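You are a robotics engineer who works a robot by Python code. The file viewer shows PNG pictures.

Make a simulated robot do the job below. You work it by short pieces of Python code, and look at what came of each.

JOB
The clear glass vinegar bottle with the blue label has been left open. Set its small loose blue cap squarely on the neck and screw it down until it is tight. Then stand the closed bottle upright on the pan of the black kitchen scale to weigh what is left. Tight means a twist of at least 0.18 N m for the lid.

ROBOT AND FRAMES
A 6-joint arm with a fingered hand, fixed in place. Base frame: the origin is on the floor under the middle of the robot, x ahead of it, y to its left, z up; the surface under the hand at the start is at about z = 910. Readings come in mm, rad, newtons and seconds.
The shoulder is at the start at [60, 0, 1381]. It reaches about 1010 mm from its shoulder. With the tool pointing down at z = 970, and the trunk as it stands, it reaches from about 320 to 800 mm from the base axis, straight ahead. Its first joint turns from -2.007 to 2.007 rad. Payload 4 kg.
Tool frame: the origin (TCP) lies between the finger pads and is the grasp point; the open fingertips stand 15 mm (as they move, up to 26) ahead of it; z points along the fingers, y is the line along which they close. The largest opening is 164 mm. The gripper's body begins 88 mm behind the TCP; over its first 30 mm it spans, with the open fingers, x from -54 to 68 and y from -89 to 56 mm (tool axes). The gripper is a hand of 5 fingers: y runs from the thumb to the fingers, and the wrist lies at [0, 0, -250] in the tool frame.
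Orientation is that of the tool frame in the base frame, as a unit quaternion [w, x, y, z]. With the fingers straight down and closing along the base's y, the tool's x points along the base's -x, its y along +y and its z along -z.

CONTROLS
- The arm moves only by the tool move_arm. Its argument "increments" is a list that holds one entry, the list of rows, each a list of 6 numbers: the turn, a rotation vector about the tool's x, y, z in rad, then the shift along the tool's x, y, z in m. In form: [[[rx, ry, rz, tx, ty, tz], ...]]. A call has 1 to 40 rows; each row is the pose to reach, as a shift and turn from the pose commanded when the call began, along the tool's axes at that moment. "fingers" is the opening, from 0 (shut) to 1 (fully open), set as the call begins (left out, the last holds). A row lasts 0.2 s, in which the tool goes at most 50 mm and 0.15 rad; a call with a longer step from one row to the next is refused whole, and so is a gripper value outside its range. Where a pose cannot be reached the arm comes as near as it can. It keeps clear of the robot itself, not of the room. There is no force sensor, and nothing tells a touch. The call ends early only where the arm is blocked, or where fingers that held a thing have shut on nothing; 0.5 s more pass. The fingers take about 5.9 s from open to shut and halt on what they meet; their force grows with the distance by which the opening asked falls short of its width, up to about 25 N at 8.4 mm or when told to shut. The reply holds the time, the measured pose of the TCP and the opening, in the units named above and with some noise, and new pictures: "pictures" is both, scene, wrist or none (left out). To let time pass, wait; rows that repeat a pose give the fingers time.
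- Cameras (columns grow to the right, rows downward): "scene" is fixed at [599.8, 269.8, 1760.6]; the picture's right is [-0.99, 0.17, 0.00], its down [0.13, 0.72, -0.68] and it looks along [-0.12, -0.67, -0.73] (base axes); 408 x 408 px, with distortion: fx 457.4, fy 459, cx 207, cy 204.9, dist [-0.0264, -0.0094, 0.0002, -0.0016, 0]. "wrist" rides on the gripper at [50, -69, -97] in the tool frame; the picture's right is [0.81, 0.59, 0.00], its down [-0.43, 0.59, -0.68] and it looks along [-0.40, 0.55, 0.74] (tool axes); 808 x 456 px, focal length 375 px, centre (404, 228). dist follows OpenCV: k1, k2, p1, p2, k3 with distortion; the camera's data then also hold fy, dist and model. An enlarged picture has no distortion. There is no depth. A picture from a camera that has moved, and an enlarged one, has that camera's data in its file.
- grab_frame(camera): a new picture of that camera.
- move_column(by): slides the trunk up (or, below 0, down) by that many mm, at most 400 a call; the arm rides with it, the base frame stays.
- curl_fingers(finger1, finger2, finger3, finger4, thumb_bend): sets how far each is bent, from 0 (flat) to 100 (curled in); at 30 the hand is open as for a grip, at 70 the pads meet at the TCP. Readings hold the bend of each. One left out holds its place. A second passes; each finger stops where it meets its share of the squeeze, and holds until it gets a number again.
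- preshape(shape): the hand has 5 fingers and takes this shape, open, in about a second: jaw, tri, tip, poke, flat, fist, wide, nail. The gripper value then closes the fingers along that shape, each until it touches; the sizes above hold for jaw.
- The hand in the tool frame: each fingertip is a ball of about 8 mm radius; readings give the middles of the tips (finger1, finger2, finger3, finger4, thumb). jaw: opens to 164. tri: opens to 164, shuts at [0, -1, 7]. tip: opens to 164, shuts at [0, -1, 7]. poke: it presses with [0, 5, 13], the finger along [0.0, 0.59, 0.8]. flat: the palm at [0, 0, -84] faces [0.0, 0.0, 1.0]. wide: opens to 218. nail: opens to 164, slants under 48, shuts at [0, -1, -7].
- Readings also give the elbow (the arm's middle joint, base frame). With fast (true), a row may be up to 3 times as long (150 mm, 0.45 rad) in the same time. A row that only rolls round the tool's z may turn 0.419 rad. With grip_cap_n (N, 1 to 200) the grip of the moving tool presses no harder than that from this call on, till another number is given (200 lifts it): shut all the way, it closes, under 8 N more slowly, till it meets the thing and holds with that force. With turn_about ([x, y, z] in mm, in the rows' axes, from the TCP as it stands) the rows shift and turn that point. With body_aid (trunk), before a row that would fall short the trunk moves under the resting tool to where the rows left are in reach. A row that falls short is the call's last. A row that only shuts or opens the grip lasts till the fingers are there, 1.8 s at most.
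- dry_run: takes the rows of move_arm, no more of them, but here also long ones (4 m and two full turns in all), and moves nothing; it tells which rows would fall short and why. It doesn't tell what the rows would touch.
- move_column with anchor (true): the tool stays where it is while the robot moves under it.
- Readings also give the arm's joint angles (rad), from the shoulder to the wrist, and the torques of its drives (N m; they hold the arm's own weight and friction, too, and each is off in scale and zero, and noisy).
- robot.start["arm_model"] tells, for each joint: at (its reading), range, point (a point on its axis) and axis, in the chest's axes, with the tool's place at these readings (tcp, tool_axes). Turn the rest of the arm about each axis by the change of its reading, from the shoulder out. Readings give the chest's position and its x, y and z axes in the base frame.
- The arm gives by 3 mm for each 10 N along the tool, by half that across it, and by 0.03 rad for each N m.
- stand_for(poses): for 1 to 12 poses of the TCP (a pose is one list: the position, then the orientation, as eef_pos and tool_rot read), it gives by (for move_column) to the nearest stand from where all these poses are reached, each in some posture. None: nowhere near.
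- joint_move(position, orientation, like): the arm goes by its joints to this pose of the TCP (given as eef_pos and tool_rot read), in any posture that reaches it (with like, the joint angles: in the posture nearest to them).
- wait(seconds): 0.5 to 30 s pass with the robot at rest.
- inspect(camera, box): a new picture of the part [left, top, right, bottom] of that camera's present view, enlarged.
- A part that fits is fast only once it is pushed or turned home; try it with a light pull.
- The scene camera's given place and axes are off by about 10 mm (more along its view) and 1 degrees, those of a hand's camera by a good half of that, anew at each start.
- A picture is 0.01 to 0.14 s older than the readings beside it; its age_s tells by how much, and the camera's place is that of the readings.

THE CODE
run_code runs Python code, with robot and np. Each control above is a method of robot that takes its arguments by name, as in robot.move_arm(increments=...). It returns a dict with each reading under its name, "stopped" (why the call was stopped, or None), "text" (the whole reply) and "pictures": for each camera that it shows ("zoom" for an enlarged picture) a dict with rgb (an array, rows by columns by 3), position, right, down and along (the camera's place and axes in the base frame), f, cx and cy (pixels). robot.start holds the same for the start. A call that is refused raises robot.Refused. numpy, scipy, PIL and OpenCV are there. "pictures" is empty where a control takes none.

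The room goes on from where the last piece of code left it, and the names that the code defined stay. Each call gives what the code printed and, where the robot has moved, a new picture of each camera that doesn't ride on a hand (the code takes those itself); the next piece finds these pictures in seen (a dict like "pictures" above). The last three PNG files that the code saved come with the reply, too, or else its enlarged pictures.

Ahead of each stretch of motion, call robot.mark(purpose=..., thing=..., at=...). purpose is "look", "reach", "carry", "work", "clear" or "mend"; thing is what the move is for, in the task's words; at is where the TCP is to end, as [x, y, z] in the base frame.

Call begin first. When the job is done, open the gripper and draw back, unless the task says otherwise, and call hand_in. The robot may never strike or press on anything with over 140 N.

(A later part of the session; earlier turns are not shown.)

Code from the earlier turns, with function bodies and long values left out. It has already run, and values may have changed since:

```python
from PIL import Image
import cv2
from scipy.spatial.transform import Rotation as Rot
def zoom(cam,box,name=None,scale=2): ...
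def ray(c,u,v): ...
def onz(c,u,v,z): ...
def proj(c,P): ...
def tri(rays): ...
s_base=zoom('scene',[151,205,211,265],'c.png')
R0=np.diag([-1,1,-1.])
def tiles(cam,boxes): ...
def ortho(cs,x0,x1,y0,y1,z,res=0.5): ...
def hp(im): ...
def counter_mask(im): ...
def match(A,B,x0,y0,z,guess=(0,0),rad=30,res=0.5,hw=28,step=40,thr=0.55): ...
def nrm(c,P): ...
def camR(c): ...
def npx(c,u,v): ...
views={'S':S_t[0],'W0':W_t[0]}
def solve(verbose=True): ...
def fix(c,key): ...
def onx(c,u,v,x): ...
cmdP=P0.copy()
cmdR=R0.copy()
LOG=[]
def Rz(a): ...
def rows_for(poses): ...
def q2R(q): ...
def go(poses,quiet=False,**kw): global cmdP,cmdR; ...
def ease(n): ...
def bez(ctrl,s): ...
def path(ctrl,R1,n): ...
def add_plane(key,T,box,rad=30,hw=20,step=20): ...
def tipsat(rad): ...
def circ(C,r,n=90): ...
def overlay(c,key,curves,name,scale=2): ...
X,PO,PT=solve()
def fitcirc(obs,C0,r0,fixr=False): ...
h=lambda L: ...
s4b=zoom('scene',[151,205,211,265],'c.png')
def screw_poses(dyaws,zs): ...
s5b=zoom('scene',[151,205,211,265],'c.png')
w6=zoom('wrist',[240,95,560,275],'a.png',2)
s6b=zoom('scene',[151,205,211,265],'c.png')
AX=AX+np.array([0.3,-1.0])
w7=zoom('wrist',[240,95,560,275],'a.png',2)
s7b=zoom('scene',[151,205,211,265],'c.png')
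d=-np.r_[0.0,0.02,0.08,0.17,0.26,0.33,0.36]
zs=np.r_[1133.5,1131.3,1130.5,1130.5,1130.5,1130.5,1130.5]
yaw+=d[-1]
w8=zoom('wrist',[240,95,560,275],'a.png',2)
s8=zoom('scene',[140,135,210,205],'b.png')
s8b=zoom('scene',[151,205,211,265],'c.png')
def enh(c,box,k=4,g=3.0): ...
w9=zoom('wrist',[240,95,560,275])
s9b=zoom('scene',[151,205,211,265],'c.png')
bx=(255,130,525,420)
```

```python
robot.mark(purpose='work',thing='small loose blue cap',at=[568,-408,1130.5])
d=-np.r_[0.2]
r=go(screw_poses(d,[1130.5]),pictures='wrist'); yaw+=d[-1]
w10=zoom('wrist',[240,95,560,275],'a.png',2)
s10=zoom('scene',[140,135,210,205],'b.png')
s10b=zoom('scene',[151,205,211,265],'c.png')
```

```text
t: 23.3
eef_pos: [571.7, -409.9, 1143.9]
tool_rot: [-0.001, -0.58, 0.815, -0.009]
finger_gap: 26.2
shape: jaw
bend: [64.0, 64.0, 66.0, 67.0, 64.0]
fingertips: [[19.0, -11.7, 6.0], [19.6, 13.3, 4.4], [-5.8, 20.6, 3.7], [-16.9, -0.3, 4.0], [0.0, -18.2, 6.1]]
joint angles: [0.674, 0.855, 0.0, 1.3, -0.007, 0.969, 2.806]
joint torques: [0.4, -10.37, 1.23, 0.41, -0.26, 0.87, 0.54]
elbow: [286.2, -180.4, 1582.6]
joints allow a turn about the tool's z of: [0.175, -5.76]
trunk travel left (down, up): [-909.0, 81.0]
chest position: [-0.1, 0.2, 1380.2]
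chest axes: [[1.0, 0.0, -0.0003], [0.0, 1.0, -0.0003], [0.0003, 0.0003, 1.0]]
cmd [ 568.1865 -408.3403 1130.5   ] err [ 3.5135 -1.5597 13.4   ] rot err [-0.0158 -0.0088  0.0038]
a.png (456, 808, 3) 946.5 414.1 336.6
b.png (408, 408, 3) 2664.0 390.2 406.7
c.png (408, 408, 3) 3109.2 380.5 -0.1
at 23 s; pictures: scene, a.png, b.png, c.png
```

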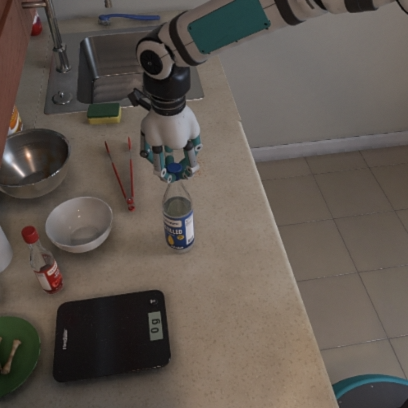

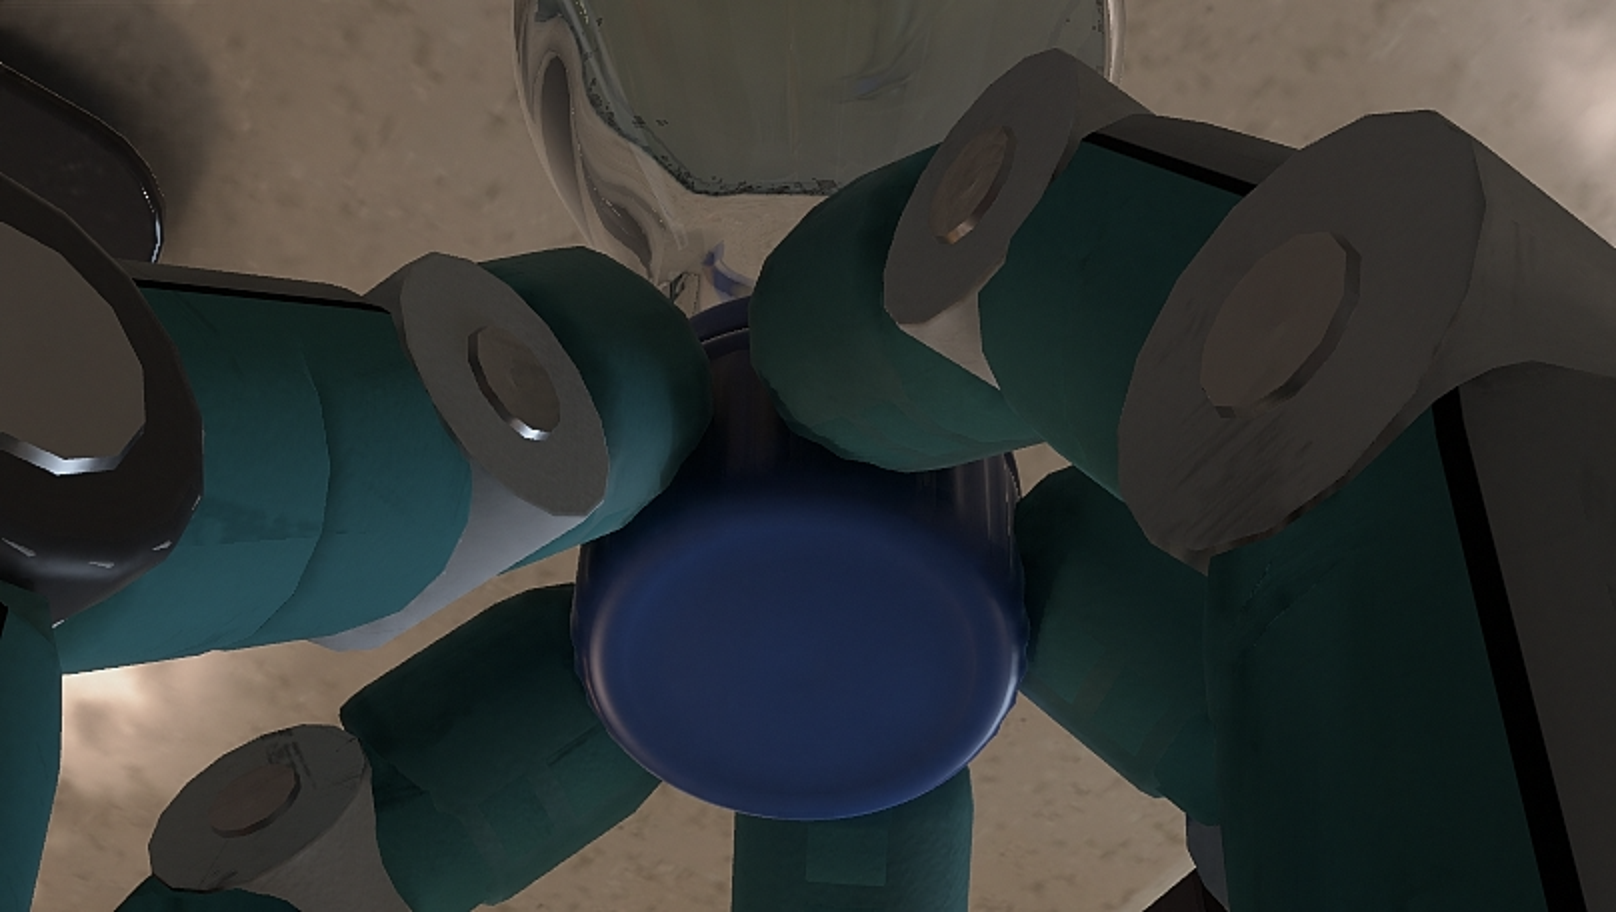

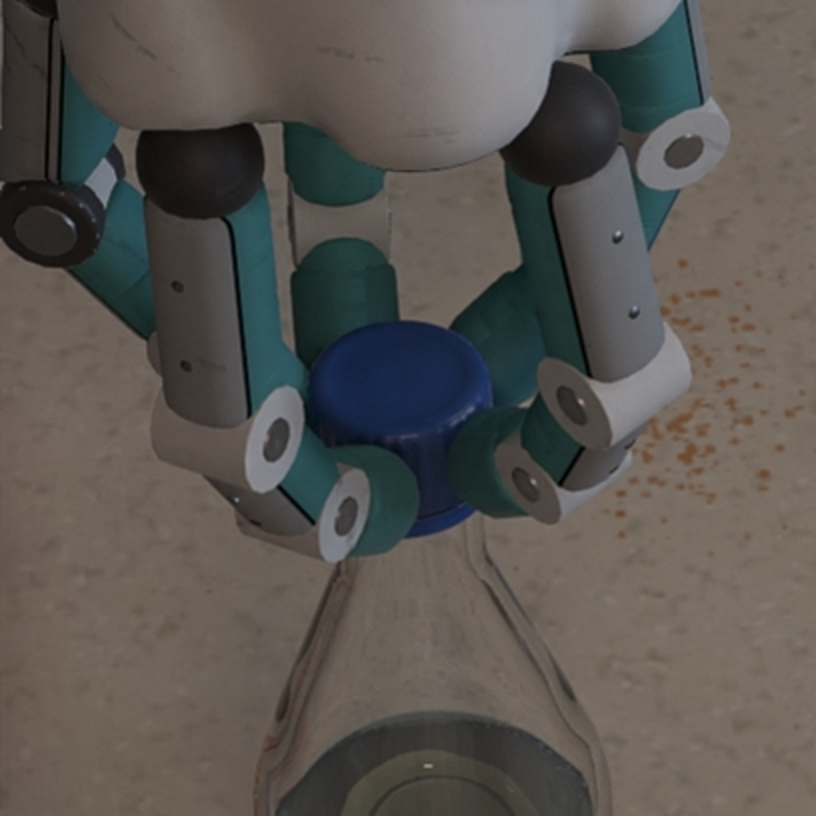

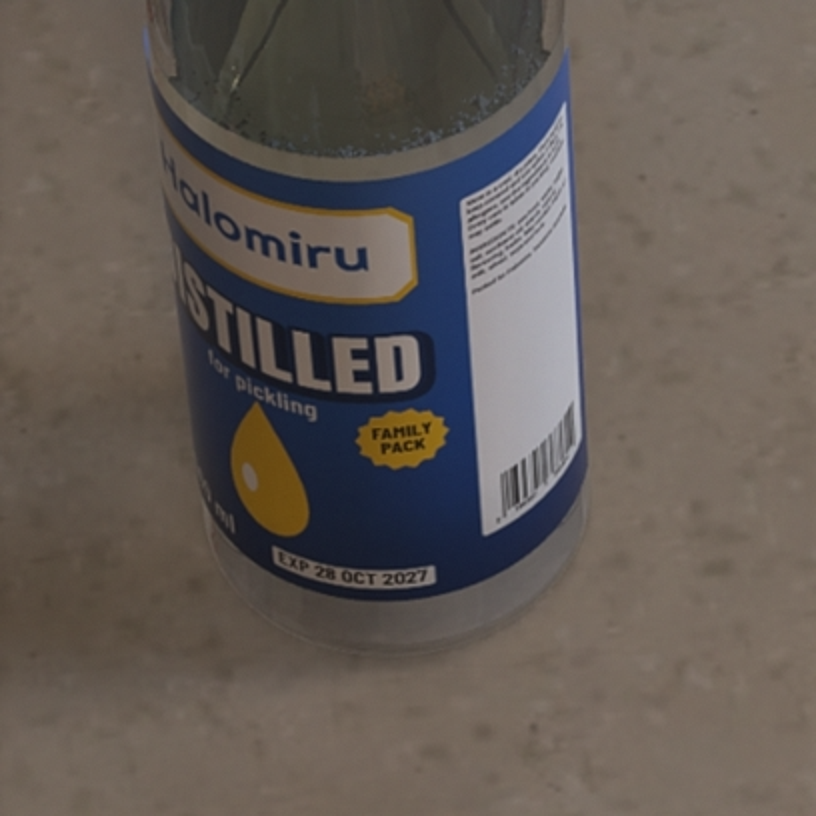

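```python
from scipy.optimize import minimize
def unwrap(c,key,C,rad,ths,zs,tilt=(0,0)):
    cf=fix(c,key) if key else c
    TH,ZZ=np.meshgrid(ths,zs); dz=ZZ-np.mean(zs)
    P=np.stack([C[0]+rad*np.cos(TH)+tilt[0]*dz,C[1]+rad*np.sin(TH)+tilt[1]*dz,ZZ],-1).reshape(-1,3)
    uv=(proj(cf,P).reshape(TH.shape+(2,))-0.5).astype(np.float32)
    from scipy.ndimage import map_coordinates
    im=cv2.GaussianBlur(c['rgb'].astype(np.float32),(0,0),0.8)
    return np.stack([map_coordinates(im[...,k],[uv[...,1],uv[...,0]],order=1) for k in range(3)],-1)
cb=fix(s_base,'S')
for uv in [(188,300),(598,300),(207,450),(607,450)]:
    o,d=ray(cb,uv[0]/2,uv[1]/2); dd=d[:2]/np.linalg.norm(d[:2]); v=np.array([567.1,-405.3])-o[:2]; print('sil',dd[0]*v[1]-dd[1]*v[0])
RB=33.2; zs_=np.arange(1030,935,-0.6)
def ncc(a,b):
    a=a-a.mean((0,1));b=b-b.mean((0,1)); return (a*b).sum()/np.sqrt((a*a).sum()*(b*b).sum())
def bottle_pose(c,g):
    th0=np.radians(np.arange(45-g[2]*0.7,135-g[2]*0.15,0.8))
    ref=unwrap(s_base,'S',[567.1,-405.3],RB,th0,zs_)
    f=lambda x:-ncc(ref,unwrap(c,'S',x[:2],RB,th0+np.radians(x[2]),zs_,x[3:5]/100))
    x0=np.r_[g,0,0]; s=minimize(f,x0,method='Nelder-Mead',options=dict(initial_simplex=np.vstack([x0,x0+np.eye(5)*0.8]),xatol=0.01,fatol=1e-5,maxiter=600)); return s.x.round(2),round(-s.fun,3)
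for nm,c,g in [('4',s4b,[566.8,-405.4,0]),('5',s5b,[566.8,-406.3,-4]),('6',s6b,[566.4,-406.3,-6]),('7',s7b,[568,-408,-36]),('8',s8b,[570.5,-409.3,-48]),('9',s9b,[570.3,-409.6,-48]),('10',s10b,[570,-411,-53])]:
    print(nm,bottle_pose(c,np.array(g,float)))
def enh2(c,box,k=6):
    a=c['rgb'][box[1]:box[3],box[0]:box[2]].astype(np.float32)
    return cv2.resize(np.clip(255*(a/255)**0.6*1.4,0,255).astype(np.uint8),None,fx=k,fy=k,interpolation=cv2.INTER_CUBIC)
Image.fromarray(np.hstack([enh2(s8,(145,150,260,280)),enh2(s10,(145,150,260,280))])).save('a.png')
bx=(255,130,525,420)
Image.fromarray(np.hstack([enh(w9,bx,3),enh(w10,bx,3)])).save('b.png')
```

```text
sil -33.27358510786414
sil 32.98536004282892
sil -33.21108212511595
sil 33.23714029300667
4 (array([ 566.73, -405.45,   -0.  ,   -0.03,   -0.05]), np.float64(0.999))
5 (array([ 566.6 , -406.41,   -4.16,   -0.34,   -0.02]), np.float64(0.999))
6 (array([ 566.11, -406.58,   -6.67,   -0.07,    0.09]), np.float64(0.998))
7 (array([ 567.9 , -408.35,  -33.46,    0.15,   -0.13]), np.float64(0.98))
8 (array([ 570.04, -409.99,  -44.99,   -0.5 ,   -0.07]), np.float64(0.98))
9 (array([ 569.54, -410.24,  -45.69,   -0.26,   -0.08]), np.float64(0.98))
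10 (array([ 569.1 , -411.39,  -50.29,   -0.38,   -0.01]), np.float64(0.979))
at 23 s; pictures: a.png, b.png
```

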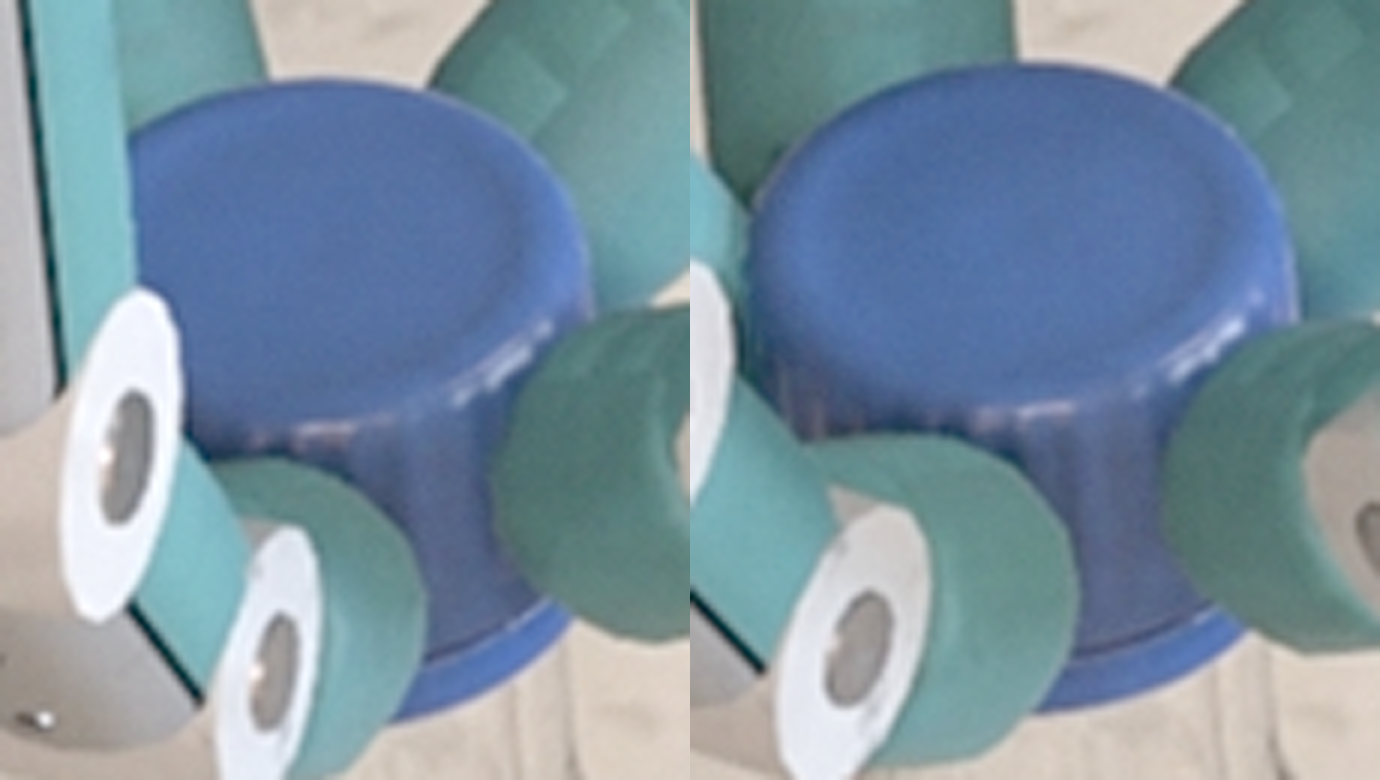

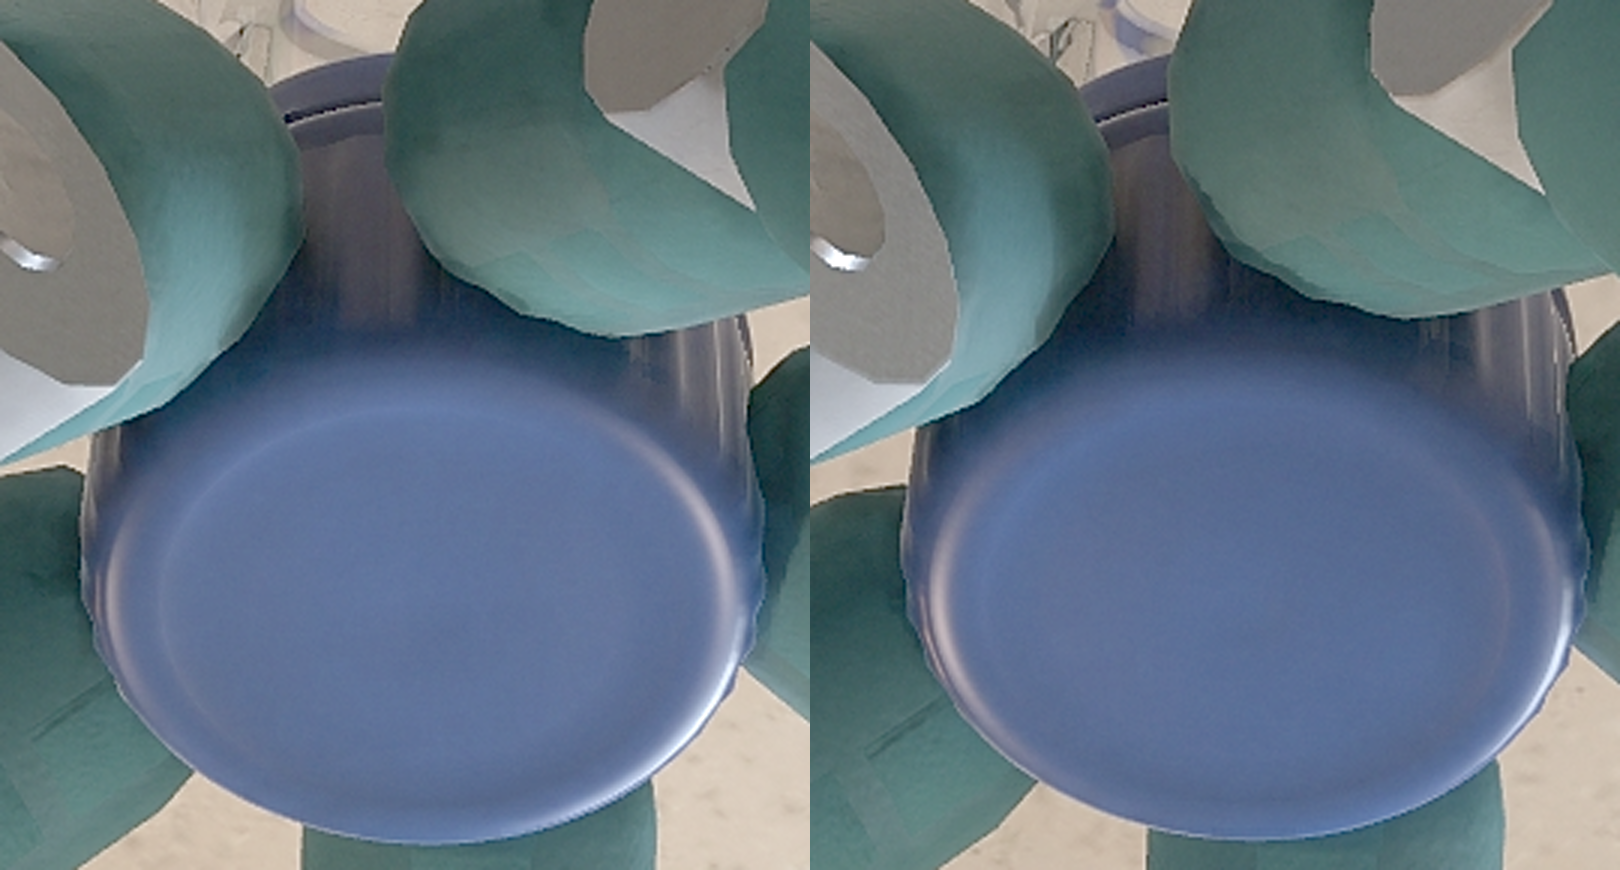

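```python
robot.mark(purpose='reach',thing='small loose blue cap',at=[568.6,-412,1143.5])
r=go(path([[571.0,-410.6,1143.6]],Rz(yaw+0.03)@R0,4),quiet=True); yaw+=0.03
print(r['eef_pos'],r['joint torques'],r['fingertips'])
AX=np.array([568.6,-412.5]); off=np.array([0,1.0,0])
d=np.r_[0,0,0.02,0.12,0.35,0.65,0.95,1.22,1.42,1.5]
ps=screw_poses(d,np.full(len(d),1143.6))
ps=[(cmdP+(P-cmdP)*min(1,i/3),R) for i,(P,R) in enumerate(ps)]
r=go(ps,fingers=0.27,pictures='wrist'); yaw+=d[-1]
w11=zoom('wrist',[240,95,560,275],'a.png',2)
s11=zoom('scene',[140,135,210,205],'b.png')
s11b=zoom('scene',[151,205,211,265])
print(bottle_pose(s11b,np.array([569.1,-411.4,-50])))
```

```text
[572.2, -410.9, 1144.0] [0.81, -25.24, 1.12, -7.57, -0.22, 0.22, 0.34] [[19.1, -9.6, 6.0], [19.1, 13.5, 6.0], [-5.8, 20.6, 3.7], [-16.5, -0.2, 4.3], [0.0, -18.2, 6.1]]
t: 27.9
eef_pos: [568.9, -412.6, 1142.7]
tool_rot: [-0.001, 0.983, -0.186, -0.002]
finger_gap: 45.2
shape: jaw
bend: [59.0, 59.0, 59.0, 59.0, 59.0]
fingertips: [[29.1, -10.2, 5.7], [18.3, 23.8, 5.5], [-17.7, 23.8, 7.5], [-28.9, -9.0, 7.0], [0.1, -30.0, 6.0]]
joint angles: [0.679, 0.86, 0.0, 1.285, 0.0, 0.997, 1.265]
joint torques: [0.61, -26.27, 1.15, -9.5, -0.19, 0.21, 0.4]
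elbow: [287.1, -182.7, 1585.1]
joints allow a turn about the tool's z of: [1.745, -4.189]
trunk travel left (down, up): [-909.0, 81.0]
chest position: [2.3, -1.2, 1381.0]
chest axes: [[1.0, 0.0, -0.0017], [0.0, 1.0, 0.0008], [0.0017, -0.0008, 1.0]]
cmd [ 568.9694 -411.5707 1143.6   ] err [-0.0694 -1.0293 -0.9   ] rot err [0.0027 0.0036 0.0044]
a.png (456, 808, 3) 946.5 414.1 336.6
b.png (408, 408, 3) 2664.0 390.2 406.7
None (408, 408, 3) 3109.2 380.5 -0.1
(array([ 569.08, -411.59,  -51.76,   -0.05,   -0.04]), np.float64(0.977))
at 28 s; pictures: scene, a.png, b.png
```

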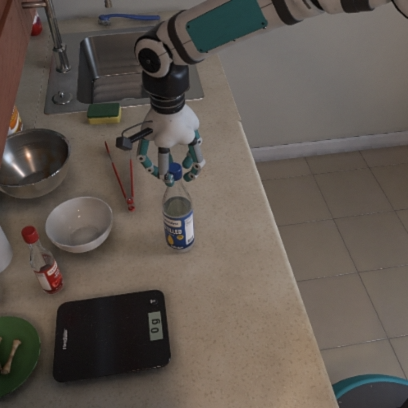

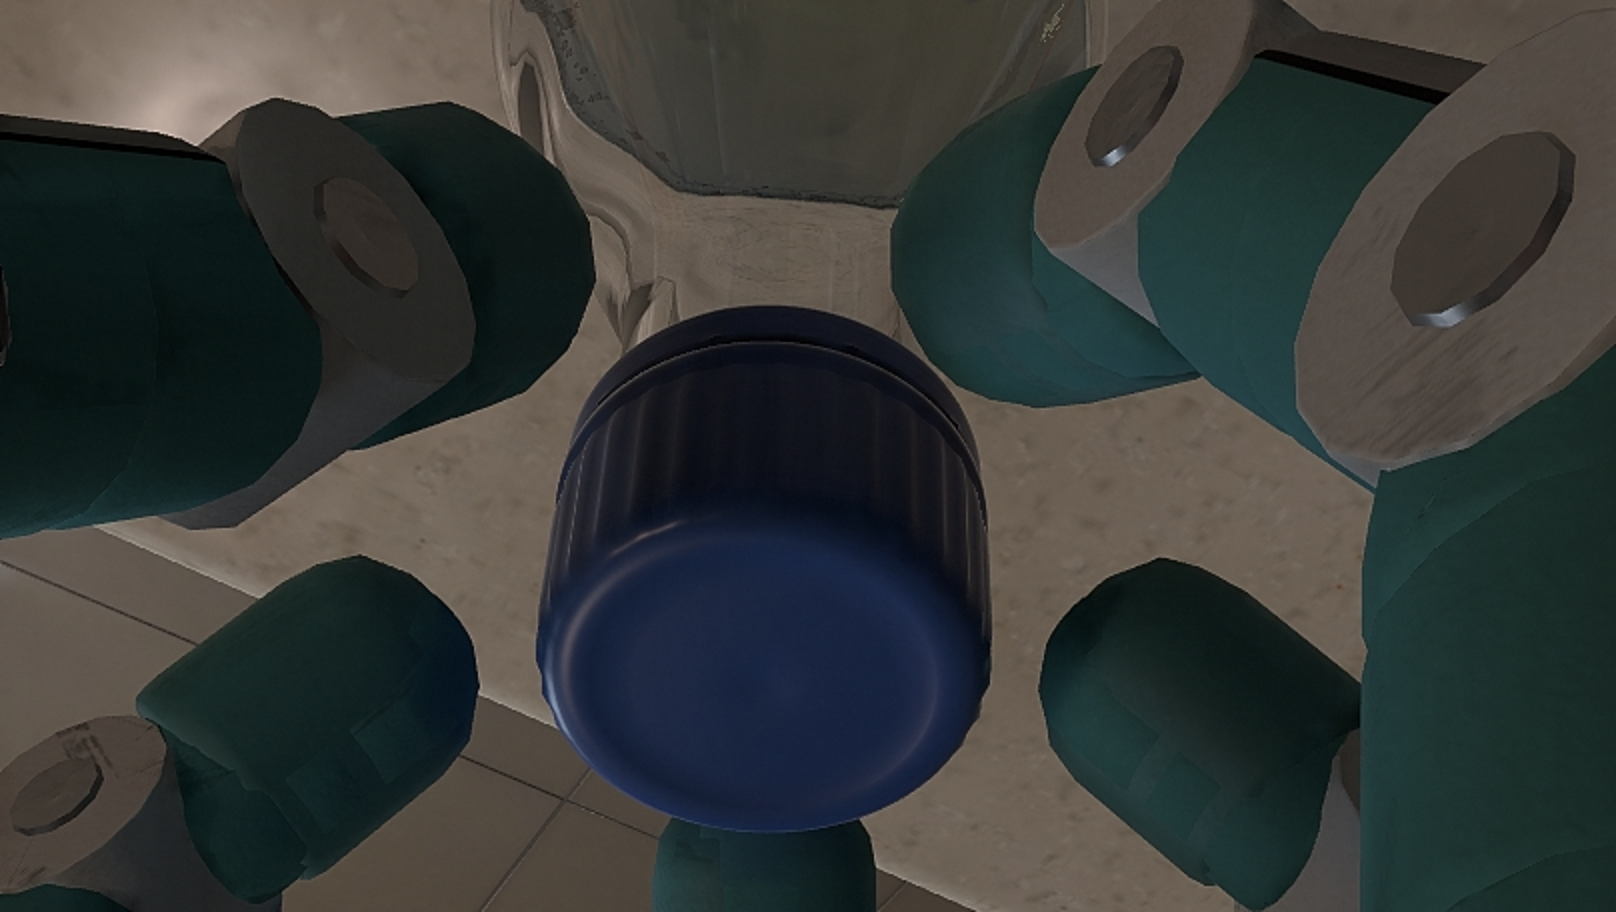

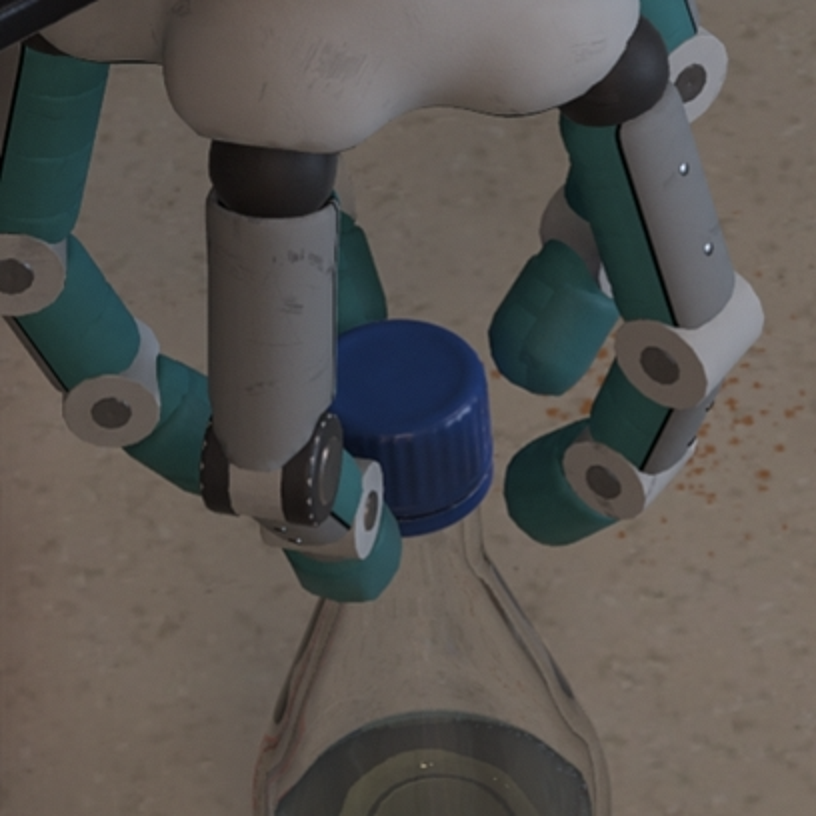

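```python
w11h=zoom('wrist',[300,150,490,265]); s11h=zoom('scene',[150,150,200,200])
robot.mark(purpose='work',thing='small loose blue cap',at=[569,-412,1129])
r=go([(cmdP+[0,0,1.0],cmdR)],fingers=0.0,quiet=True); print(r['eef_pos'],r['finger_gap'],r['joint torques'],r['fingertips'])
d=-np.r_[0,0,0,0.05,0.22,0.42,0.62]
zs=np.r_[1141,1135,1130.5,1129,1129,1129,1129]
ps=[(P-R@np.array([2.0*min(1,-dd/0.4),0,0]),R) for (P,R),dd in zip(screw_poses(d,zs),d)]
r=go(ps,pictures='wrist'); yaw+=d[-1]
w12=zoom('wrist',[240,95,560,275],'a.png',2)
s12=zoom('scene',[140,135,210,205],'b.png')
s12b=zoom('scene',[151,205,211,265],'c.png')
```

```text
None (456, 808, 3) 1486.4 439.7 309.3
None (408, 408, 3) 3733.0 465.0 447.2
[568.2, -410.5, 1143.8] 27.8 [0.49, -29.71, 1.27, -9.94, -0.18, 0.17, 0.31] [[19.5, -6.1, 5.5], [13.1, 16.6, 6.1], [-12.8, 15.6, 5.5], [-18.3, -7.0, 5.4], [0.2, -20.2, 5.2]]
t: 31.9
eef_pos: [571.3, -409.7, 1140.3]
tool_rot: [0.003, 0.879, -0.477, 0.006]
finger_gap: 28.8
shape: jaw
bend: [65.0, 64.0, 66.0, 68.0, 63.0]
fingertips: [[16.6, -14.4, 4.6], [21.5, 11.3, 4.9], [-2.8, 19.7, 4.0], [-16.7, 0.9, 3.9], [0.1, -19.0, 5.3]]
joint angles: [0.675, 0.862, 0.0, 1.295, -0.003, 0.972, 1.892]
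joint torques: [1.81, -14.35, 1.15, -2.09, -0.72, -0.04, 0.52]
elbow: [287.9, -184.6, 1579.1]
joints allow a turn about the tool's z of: [1.047, -4.887]
trunk travel left (down, up): [-909.0, 81.0]
chest position: [0.6, 0.8, 1380.3]
chest axes: [[1.0, 0.0002, -0.0004], [-0.0002, 1.0, -0.0006], [0.0004, 0.0006, 1.0]]
cmd [ 568.3573 -410.2771 1129.    ] err [ 2.9427  0.5771 11.3   ] rot err [-0.011  -0.0077  0.004 ]
a.png (456, 808, 3) 946.5 414.1 336.6
b.png (408, 408, 3) 2664.0 390.2 406.7
c.png (408, 408, 3) 3109.2 380.5 -0.1
at 32 s; pictures: scene, a.png, b.png, c.png
```

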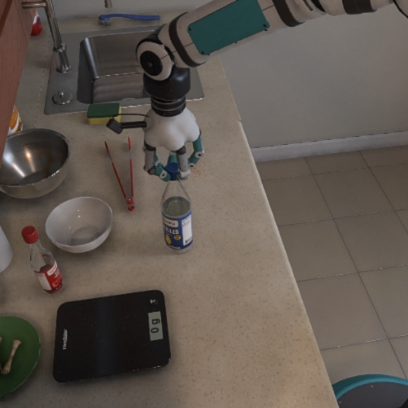

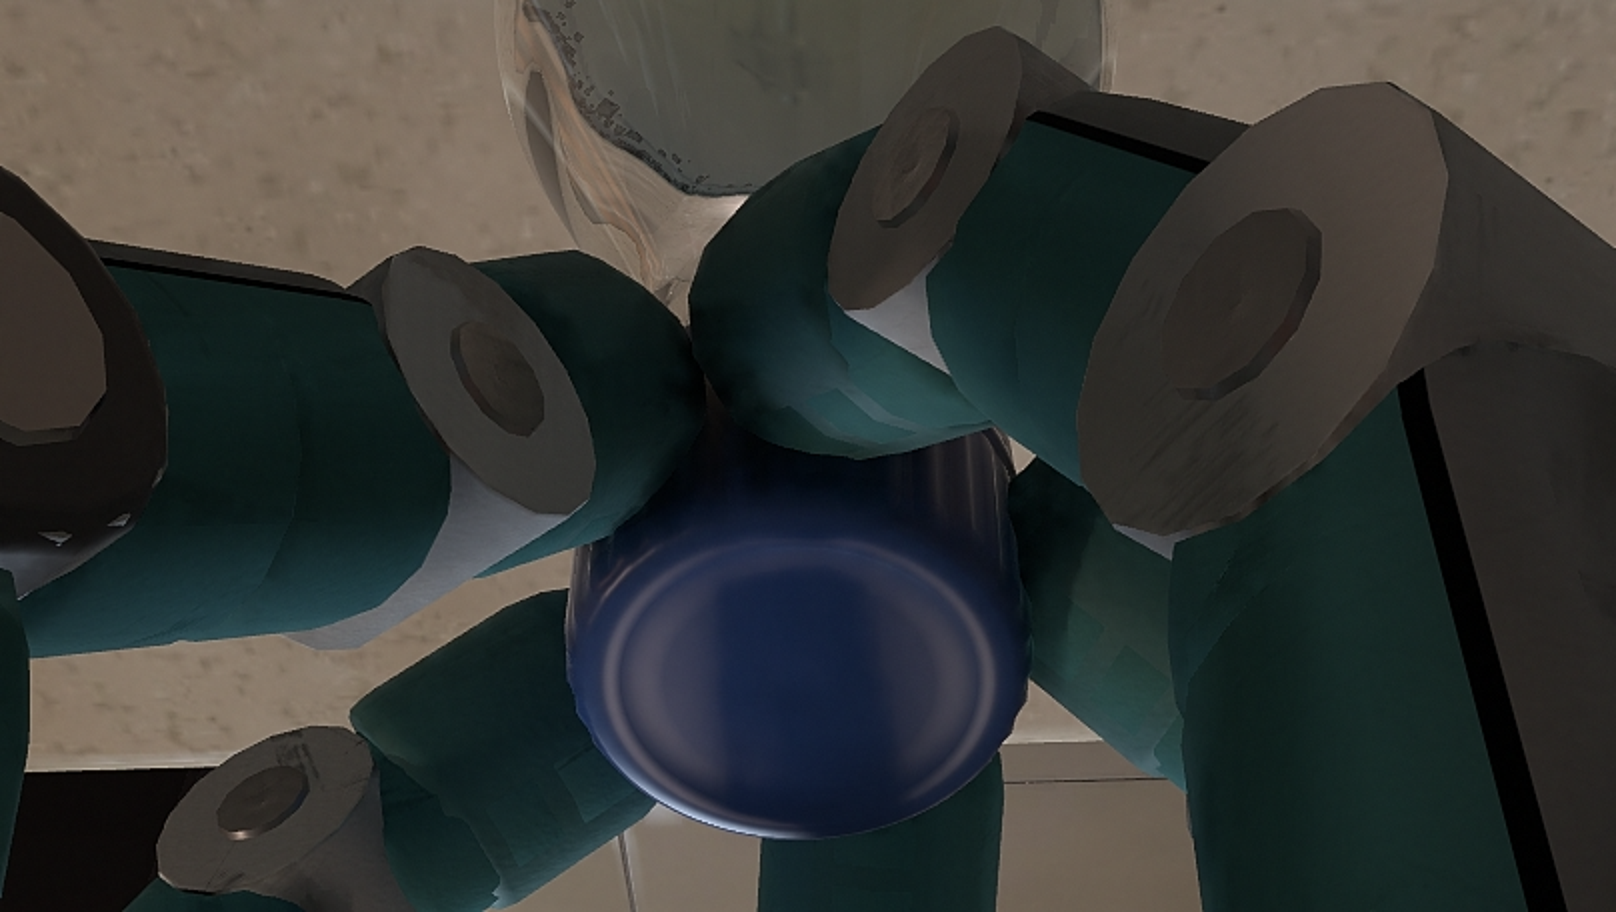

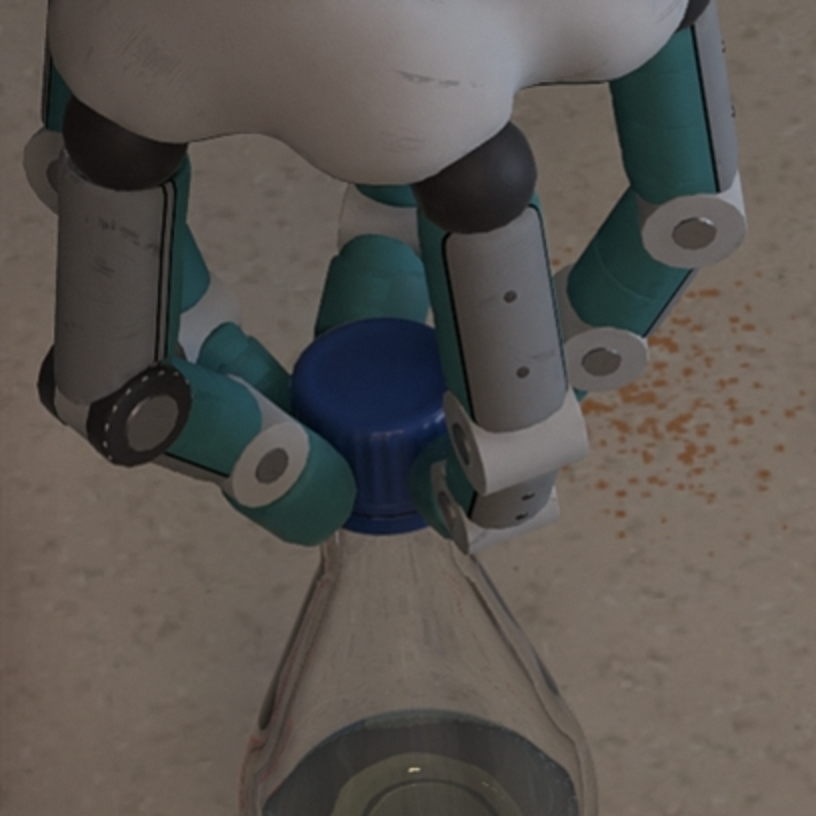

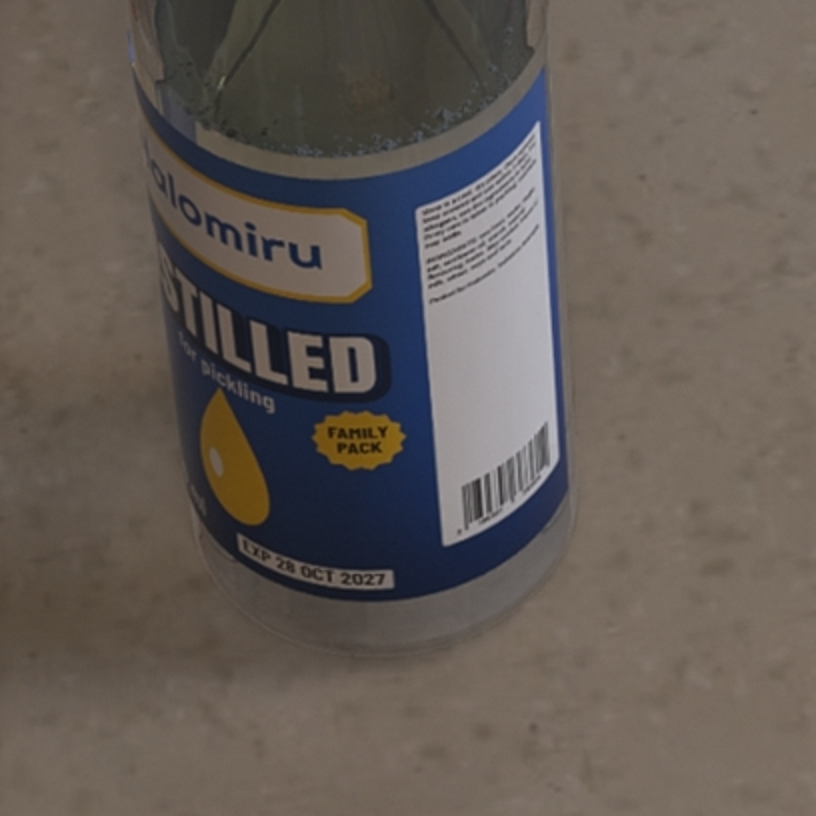

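```python
print(bottle_pose(s12b,np.array([572,-411.4,-59])))
for P,R,r in LOG: print(r['t'],P.round(1),np.round(np.array(r['eef_pos'])-P,1),r['joint torques'],r['finger_gap'])
s_w=zoom('scene',[110,0,240,130],'a.png')
```

```text
(array([ 571.45, -411.94,  -58.36,   -0.08,   -0.5 ]), np.float64(0.976))
4.3 [ 459.5 -320.5  995. ] [ 0.9  1.  -0.1] [0.69, -23.33, 1.13, -5.58, -0.22, 0.02, 0.34] 64.2
5.8 [ 458.6 -320.1  928.4] [-0.5  1.4 -1.4] [0.85, -24.69, 0.95, -4.51, -0.29, 0.0, 0.35] 43.8
7.3 [ 458.6 -320.1  928.4] [-0.5  1.4 -1. ] [0.37, -24.39, 1.08, -5.03, -0.26, 0.04, 0.35] 25.4
10.8 [ 566.3 -406.4 1178. ] [ 0.7  1.  -0.7] [0.19, -26.74, 1.13, -9.01, -0.32, 0.0, 0.39] 25.7
12.7 [ 567.2 -408.1 1149. ] [ 0.8  0.3 -0.6] [1.07, -27.1, 1.42, -9.16, -0.37, -0.05, 0.33] 25.5
15.3 [ 564.5 -407.  1144.5] [ 2.1 -0.5  1.6] [1.16, -22.88, 1.04, -6.57, -0.45, 0.33, 0.4] 25.4
17.6 [ 566.8 -404.8 1140. ] [ 0.9 -2.3  4.5] [0.24, -18.89, 1.04, -4.13, -0.12, 0.12, 0.39] 25.4
19.4 [ 568.4 -407.4 1136.4] [ 1.9 -1.   6.9] [0.24, -17.12, 0.93, -3.84, -0.2, -0.2, 0.55] 26.0
21.3 [ 568.3 -408.  1130.5] [ 3.8 -0.9 12.6] [1.28, -10.04, 1.12, 0.81, -0.52, 0.98, 0.43] 26.3
23.3 [ 568.2 -408.3 1130.5] [ 3.5 -1.6 13.4] [0.4, -10.37, 1.23, 0.41, -0.26, 0.87, 0.54] 26.2
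24.5 [ 571.  -410.6 1143.6] [ 1.2 -0.3  0.4] [0.81, -25.24, 1.12, -7.57, -0.22, 0.22, 0.34] 26.2
27.9 [ 569.  -411.6 1143.6] [-0.1 -1.  -0.9] [0.61, -26.27, 1.15, -9.5, -0.19, 0.21, 0.4] 45.2
30.2 [ 569.  -411.6 1144.6] [-0.8  1.1 -0.8] [0.49, -29.71, 1.27, -9.94, -0.18, 0.17, 0.31] 27.8
31.9 [ 568.4 -410.3 1129. ] [ 2.9  0.6 11.3] [1.81, -14.35, 1.15, -2.09, -0.72, -0.04, 0.52] 28.8
a.png (408, 408, 3) 1425.7 303.7 640.6
at 32 s; pictures: a.png
```

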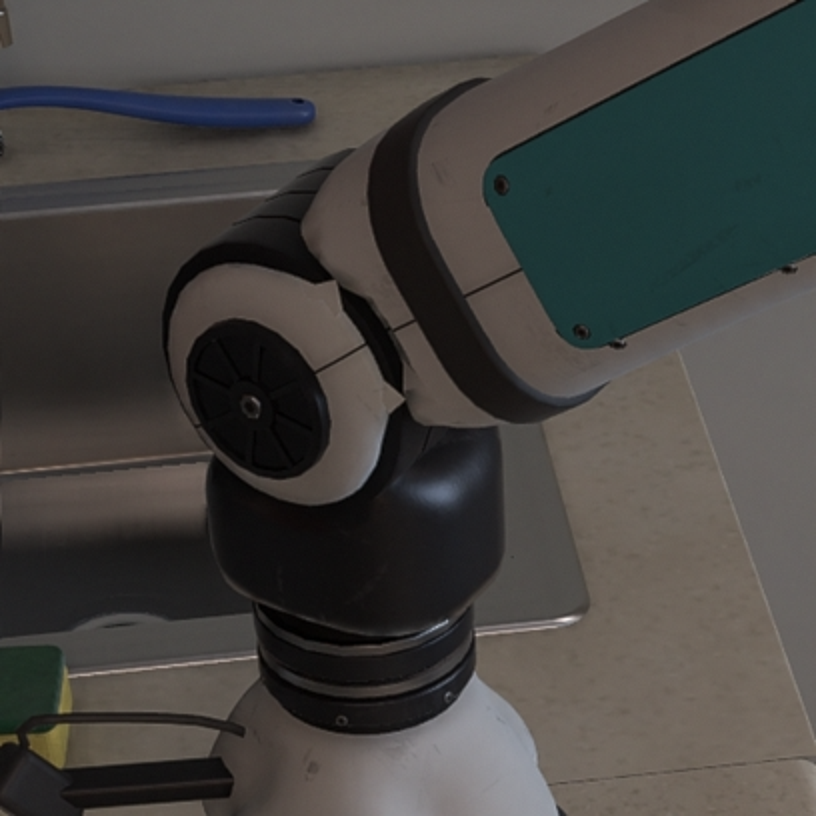

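```python
robot.mark(purpose='work',thing='small loose blue cap',at=[569,-411,1128])
off=np.array([2.0,1.0,0])
d=-np.r_[0.2,0.4]
r=go(screw_poses(d,[1128,1128]),pictures='wrist'); yaw+=d[-1]
w13=zoom('wrist',[240,95,560,275],'a.png',2)
s13=zoom('scene',[140,135,210,205],'b.png')
s13b=zoom('scene',[151,205,211,265],'c.png')
```

```text
t: 32.7
eef_pos: [572.6, -412.0, 1140.0]
tool_rot: [0.002, 0.767, -0.642, 0.009]
finger_gap: 28.6
shape: jaw
bend: [65.0, 64.0, 67.0, 69.0, 63.0]
fingertips: [[16.4, -15.0, 5.0], [22.8, 8.8, 4.1], [-0.4, 20.6, 2.9], [-14.4, 1.4, 3.0], [-0.1, -18.5, 4.2]]
joint angles: [0.675, 0.864, 0.0, 1.292, -0.005, 0.969, 2.293]
joint torques: [0.08, -13.74, 1.02, -0.74, -0.22, 0.78, 0.42]
elbow: [289.0, -186.7, 1580.5]
joints allow a turn about the tool's z of: [0.698, -5.236]
trunk travel left (down, up): [-909.0, 81.0]
chest position: [1.5, -0.7, 1381.1]
chest axes: [[1.0, -0.0002, -0.0006], [0.0002, 1.0, 0.0001], [0.0006, -0.0001, 1.0]]
cmd [ 569.2421 -410.3581 1128.    ] err [ 3.3579 -1.6419 12.    ] rot err [-0.0146 -0.0112  0.0046]
a.png (456, 808, 3) 946.5 414.1 336.6
b.png (408, 408, 3) 2664.0 390.2 406.7
c.png (408, 408, 3) 3109.2 380.5 -0.1
at 33 s; pictures: scene, a.png, b.png, c.png
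```

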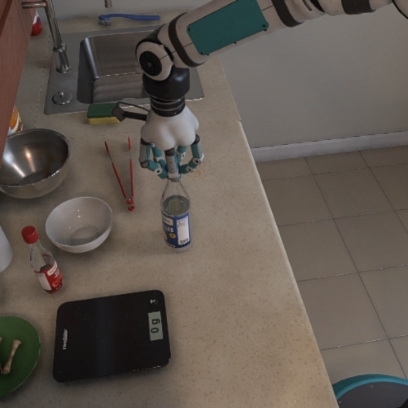

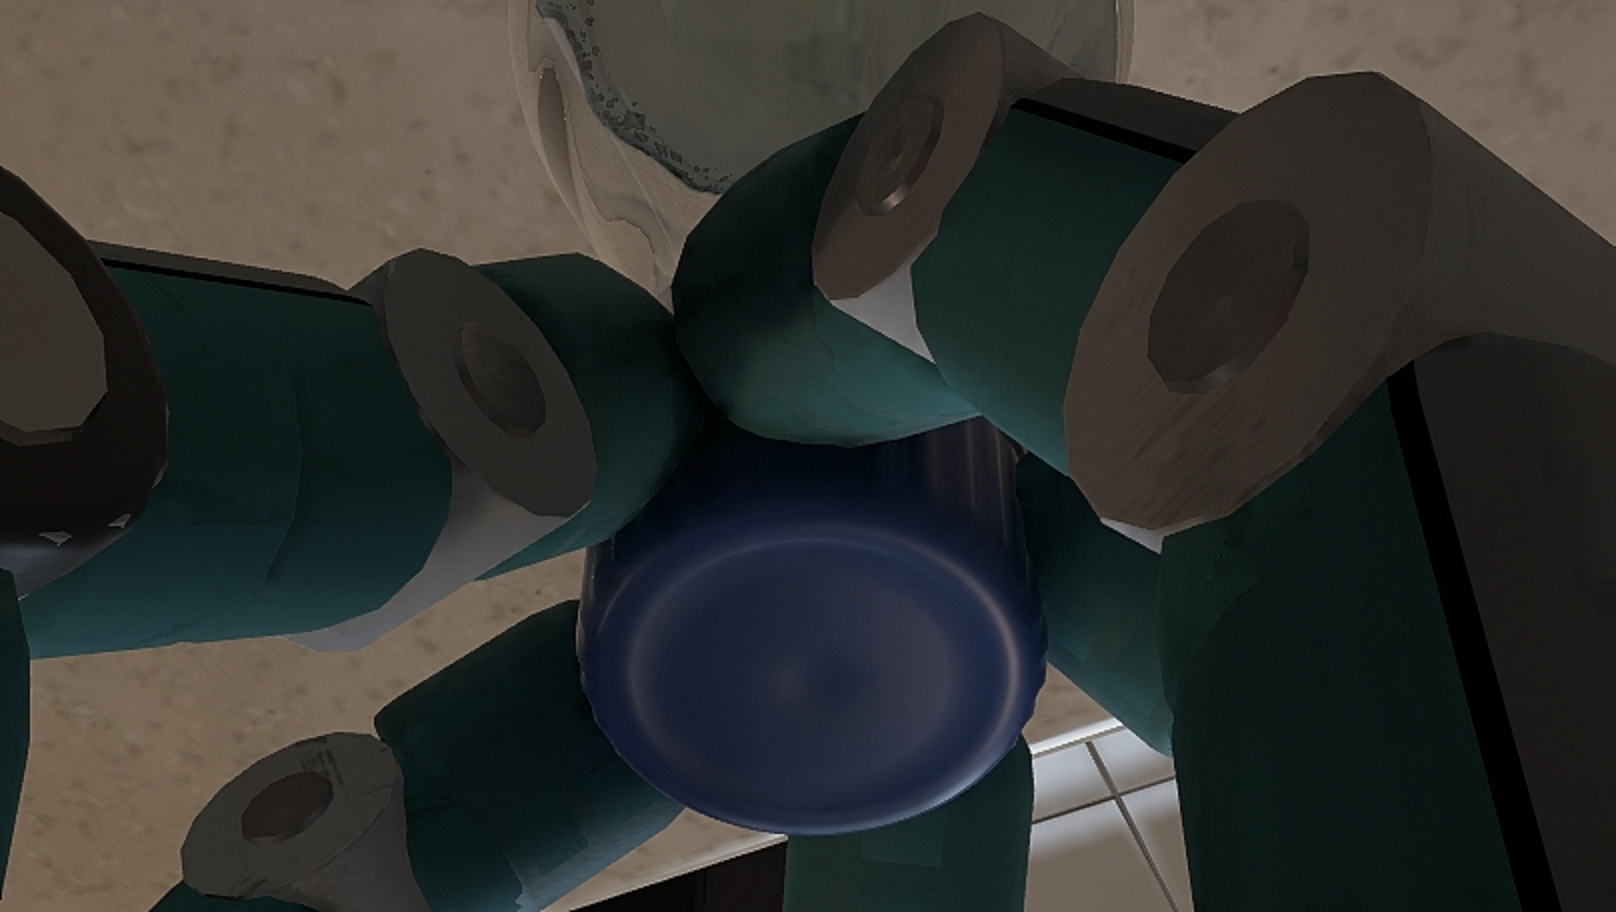

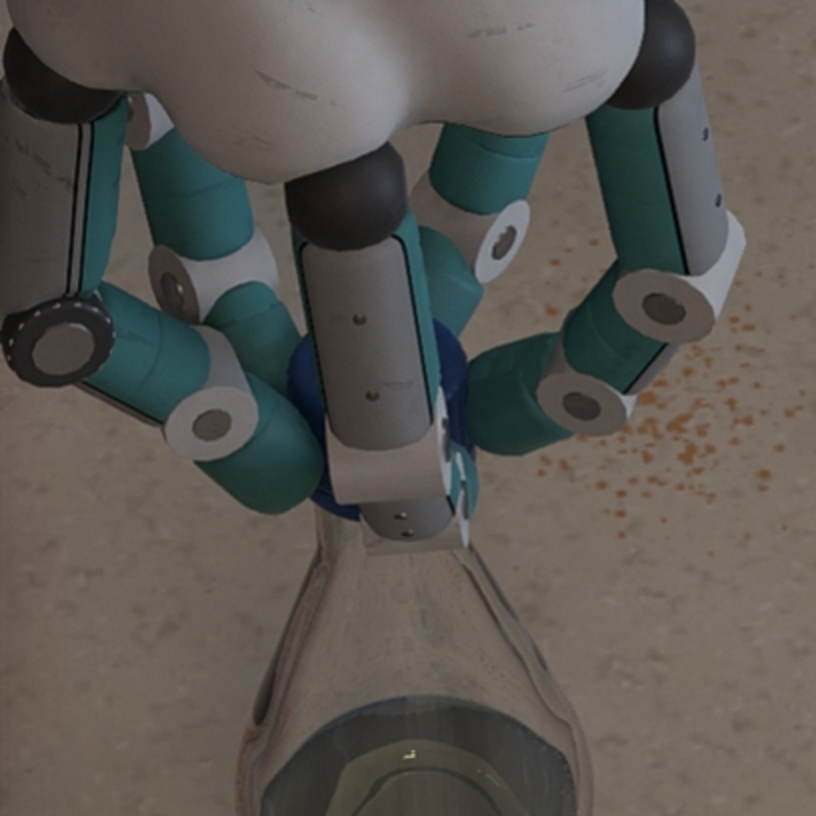

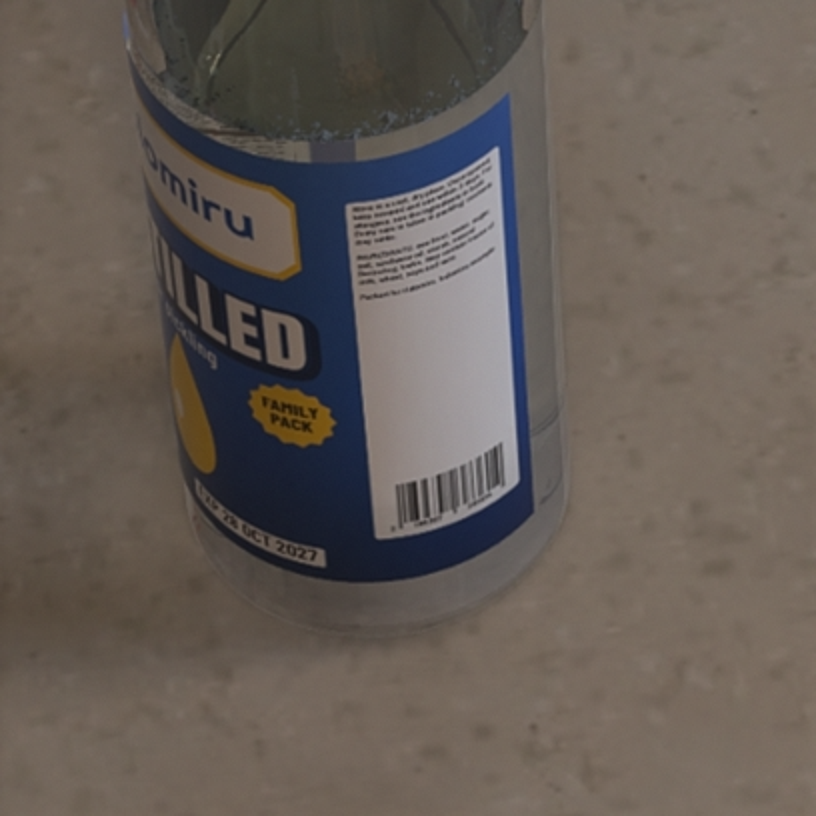

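```python
def bottle_pose2(c,g,refc,refp):
    dth=g[2]-refp[2]
    th0=np.radians(np.arange(45-min(dth,0)*0.7,130-dth*0.15,0.8))
    ref=unwrap(refc,'S',refp[:2],RB,th0,zs_)
    f=lambda x:-ncc(ref,unwrap(c,'S',x[:2],RB,th0+np.radians(x[2]-refp[2]),zs_,x[3:5]/100))
    x0=np.r_[g,0,0]; s=minimize(f,x0,method='Nelder-Mead',options=dict(initial_simplex=np.vstack([x0,x0+np.eye(5)*0.8]),xatol=0.01,fatol=1e-5,maxiter=600)); return s.x.round(2),round(-s.fun,3)
print(bottle_pose2(s13b,np.array([572.3,-416,-76]),s11b,[569.08,-411.59,-51.76]))
# wrist camera in the tool frame (calibrated)
Rn=R0.T@camR(views['W0']); Rct=Rn@Rot.from_rotvec(X[6:9]).as_matrix(); pct=np.array([50,-68.8,-97])+Rn@X[9:12]
def intool(c):
    d=dict(c); d.update(position=pct,right=Rct[:,0],down=Rct[:,1],along=Rct[:,2]); return d
for nm,c,uv,zt in [('w7',w7,(771,672),1143.3),('w11',w11,(764,684),1142.9),('w13',w13,(812,682),1140.0)]:
    print(nm,onz(intool(c),uv[0]/2,uv[1]/2,zt-1144.3).round(1))
print(cmdR.round(2))
```

```text
(array([ 571.87, -415.75,  -76.2 ,   -0.21,    0.19]), np.float64(0.993))
w7 [-0.1  2.8 -1. ]
w11 [-0.9  3.1 -1.4]
w13 [ 3.5  2.7 -4.3]
[[ 0.17 -0.99  0.  ]
 [-0.99 -0.17  0.  ]
 [ 0.    0.   -1.  ]]
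at 33 s; pictures: none, as the robot has not moved
```

```python
robot.mark(purpose='work',thing='small loose blue cap',at=[572,-412,1125])
AX=np.array([571.9,-416.1]); off=np.array([4.0,0.8,0])
d=-np.r_[0,0.02,0.06,0.10,0.14,0.18]
r=go(screw_poses(d,[1127,1125.5,1125,1125,1125,1125]),pictures='wrist'); yaw+=d[-1]
w14=zoom('wrist',[240,95,560,275],'a.png',2)
s14=zoom('scene',[140,135,210,205],'b.png')
s14b=zoom('scene',[151,205,211,265])
print(bottle_pose2(s14b,np.array([572,-416,-83]),s11b,[569.08,-411.59,-51.76]))
```

```text
t: 34.1
eef_pos: [574.9, -411.7, 1137.8]
tool_rot: [-0.001, -0.707, 0.707, -0.011]
finger_gap: 28.9
shape: jaw
bend: [65.0, 65.0, 68.0, 70.0, 63.0]
fingertips: [[15.0, -15.9, 4.6], [24.2, 7.8, 3.6], [2.1, 21.0, 2.4], [-13.8, 4.9, 2.6], [0.2, -17.9, 4.8]]
joint angles: [0.674, 0.873, 0.0, 1.281, -0.005, 0.969, 2.47]
joint torques: [2.12, -10.3, 1.27, -0.29, -0.4, 0.17, 0.59]
elbow: [292.0, -184.6, 1577.6]
joints allow a turn about the tool's z of: [0.524, -5.411]
trunk travel left (down, up): [-909.0, 81.0]
chest position: [1.1, 0.5, 1381.2]
chest axes: [[1.0, 0.0002, -0.0001], [-0.0002, 1.0, -0.0009], [0.0001, 0.0009, 1.0]]
cmd [ 572.7304 -412.1062 1125.    ] err [ 2.1696  0.4062 12.8   ] rot err [-0.017  -0.0141  0.0076]
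a.png (456, 808, 3) 946.5 414.1 336.6
b.png (408, 408, 3) 2664.0 390.2 406.7
None (408, 408, 3) 3109.2 380.5 -0.1
(array([ 572.78, -415.99,  -78.64,    0.  ,   -0.19]), np.float64(0.989))
at 34 s; pictures: scene, a.png, b.png
```

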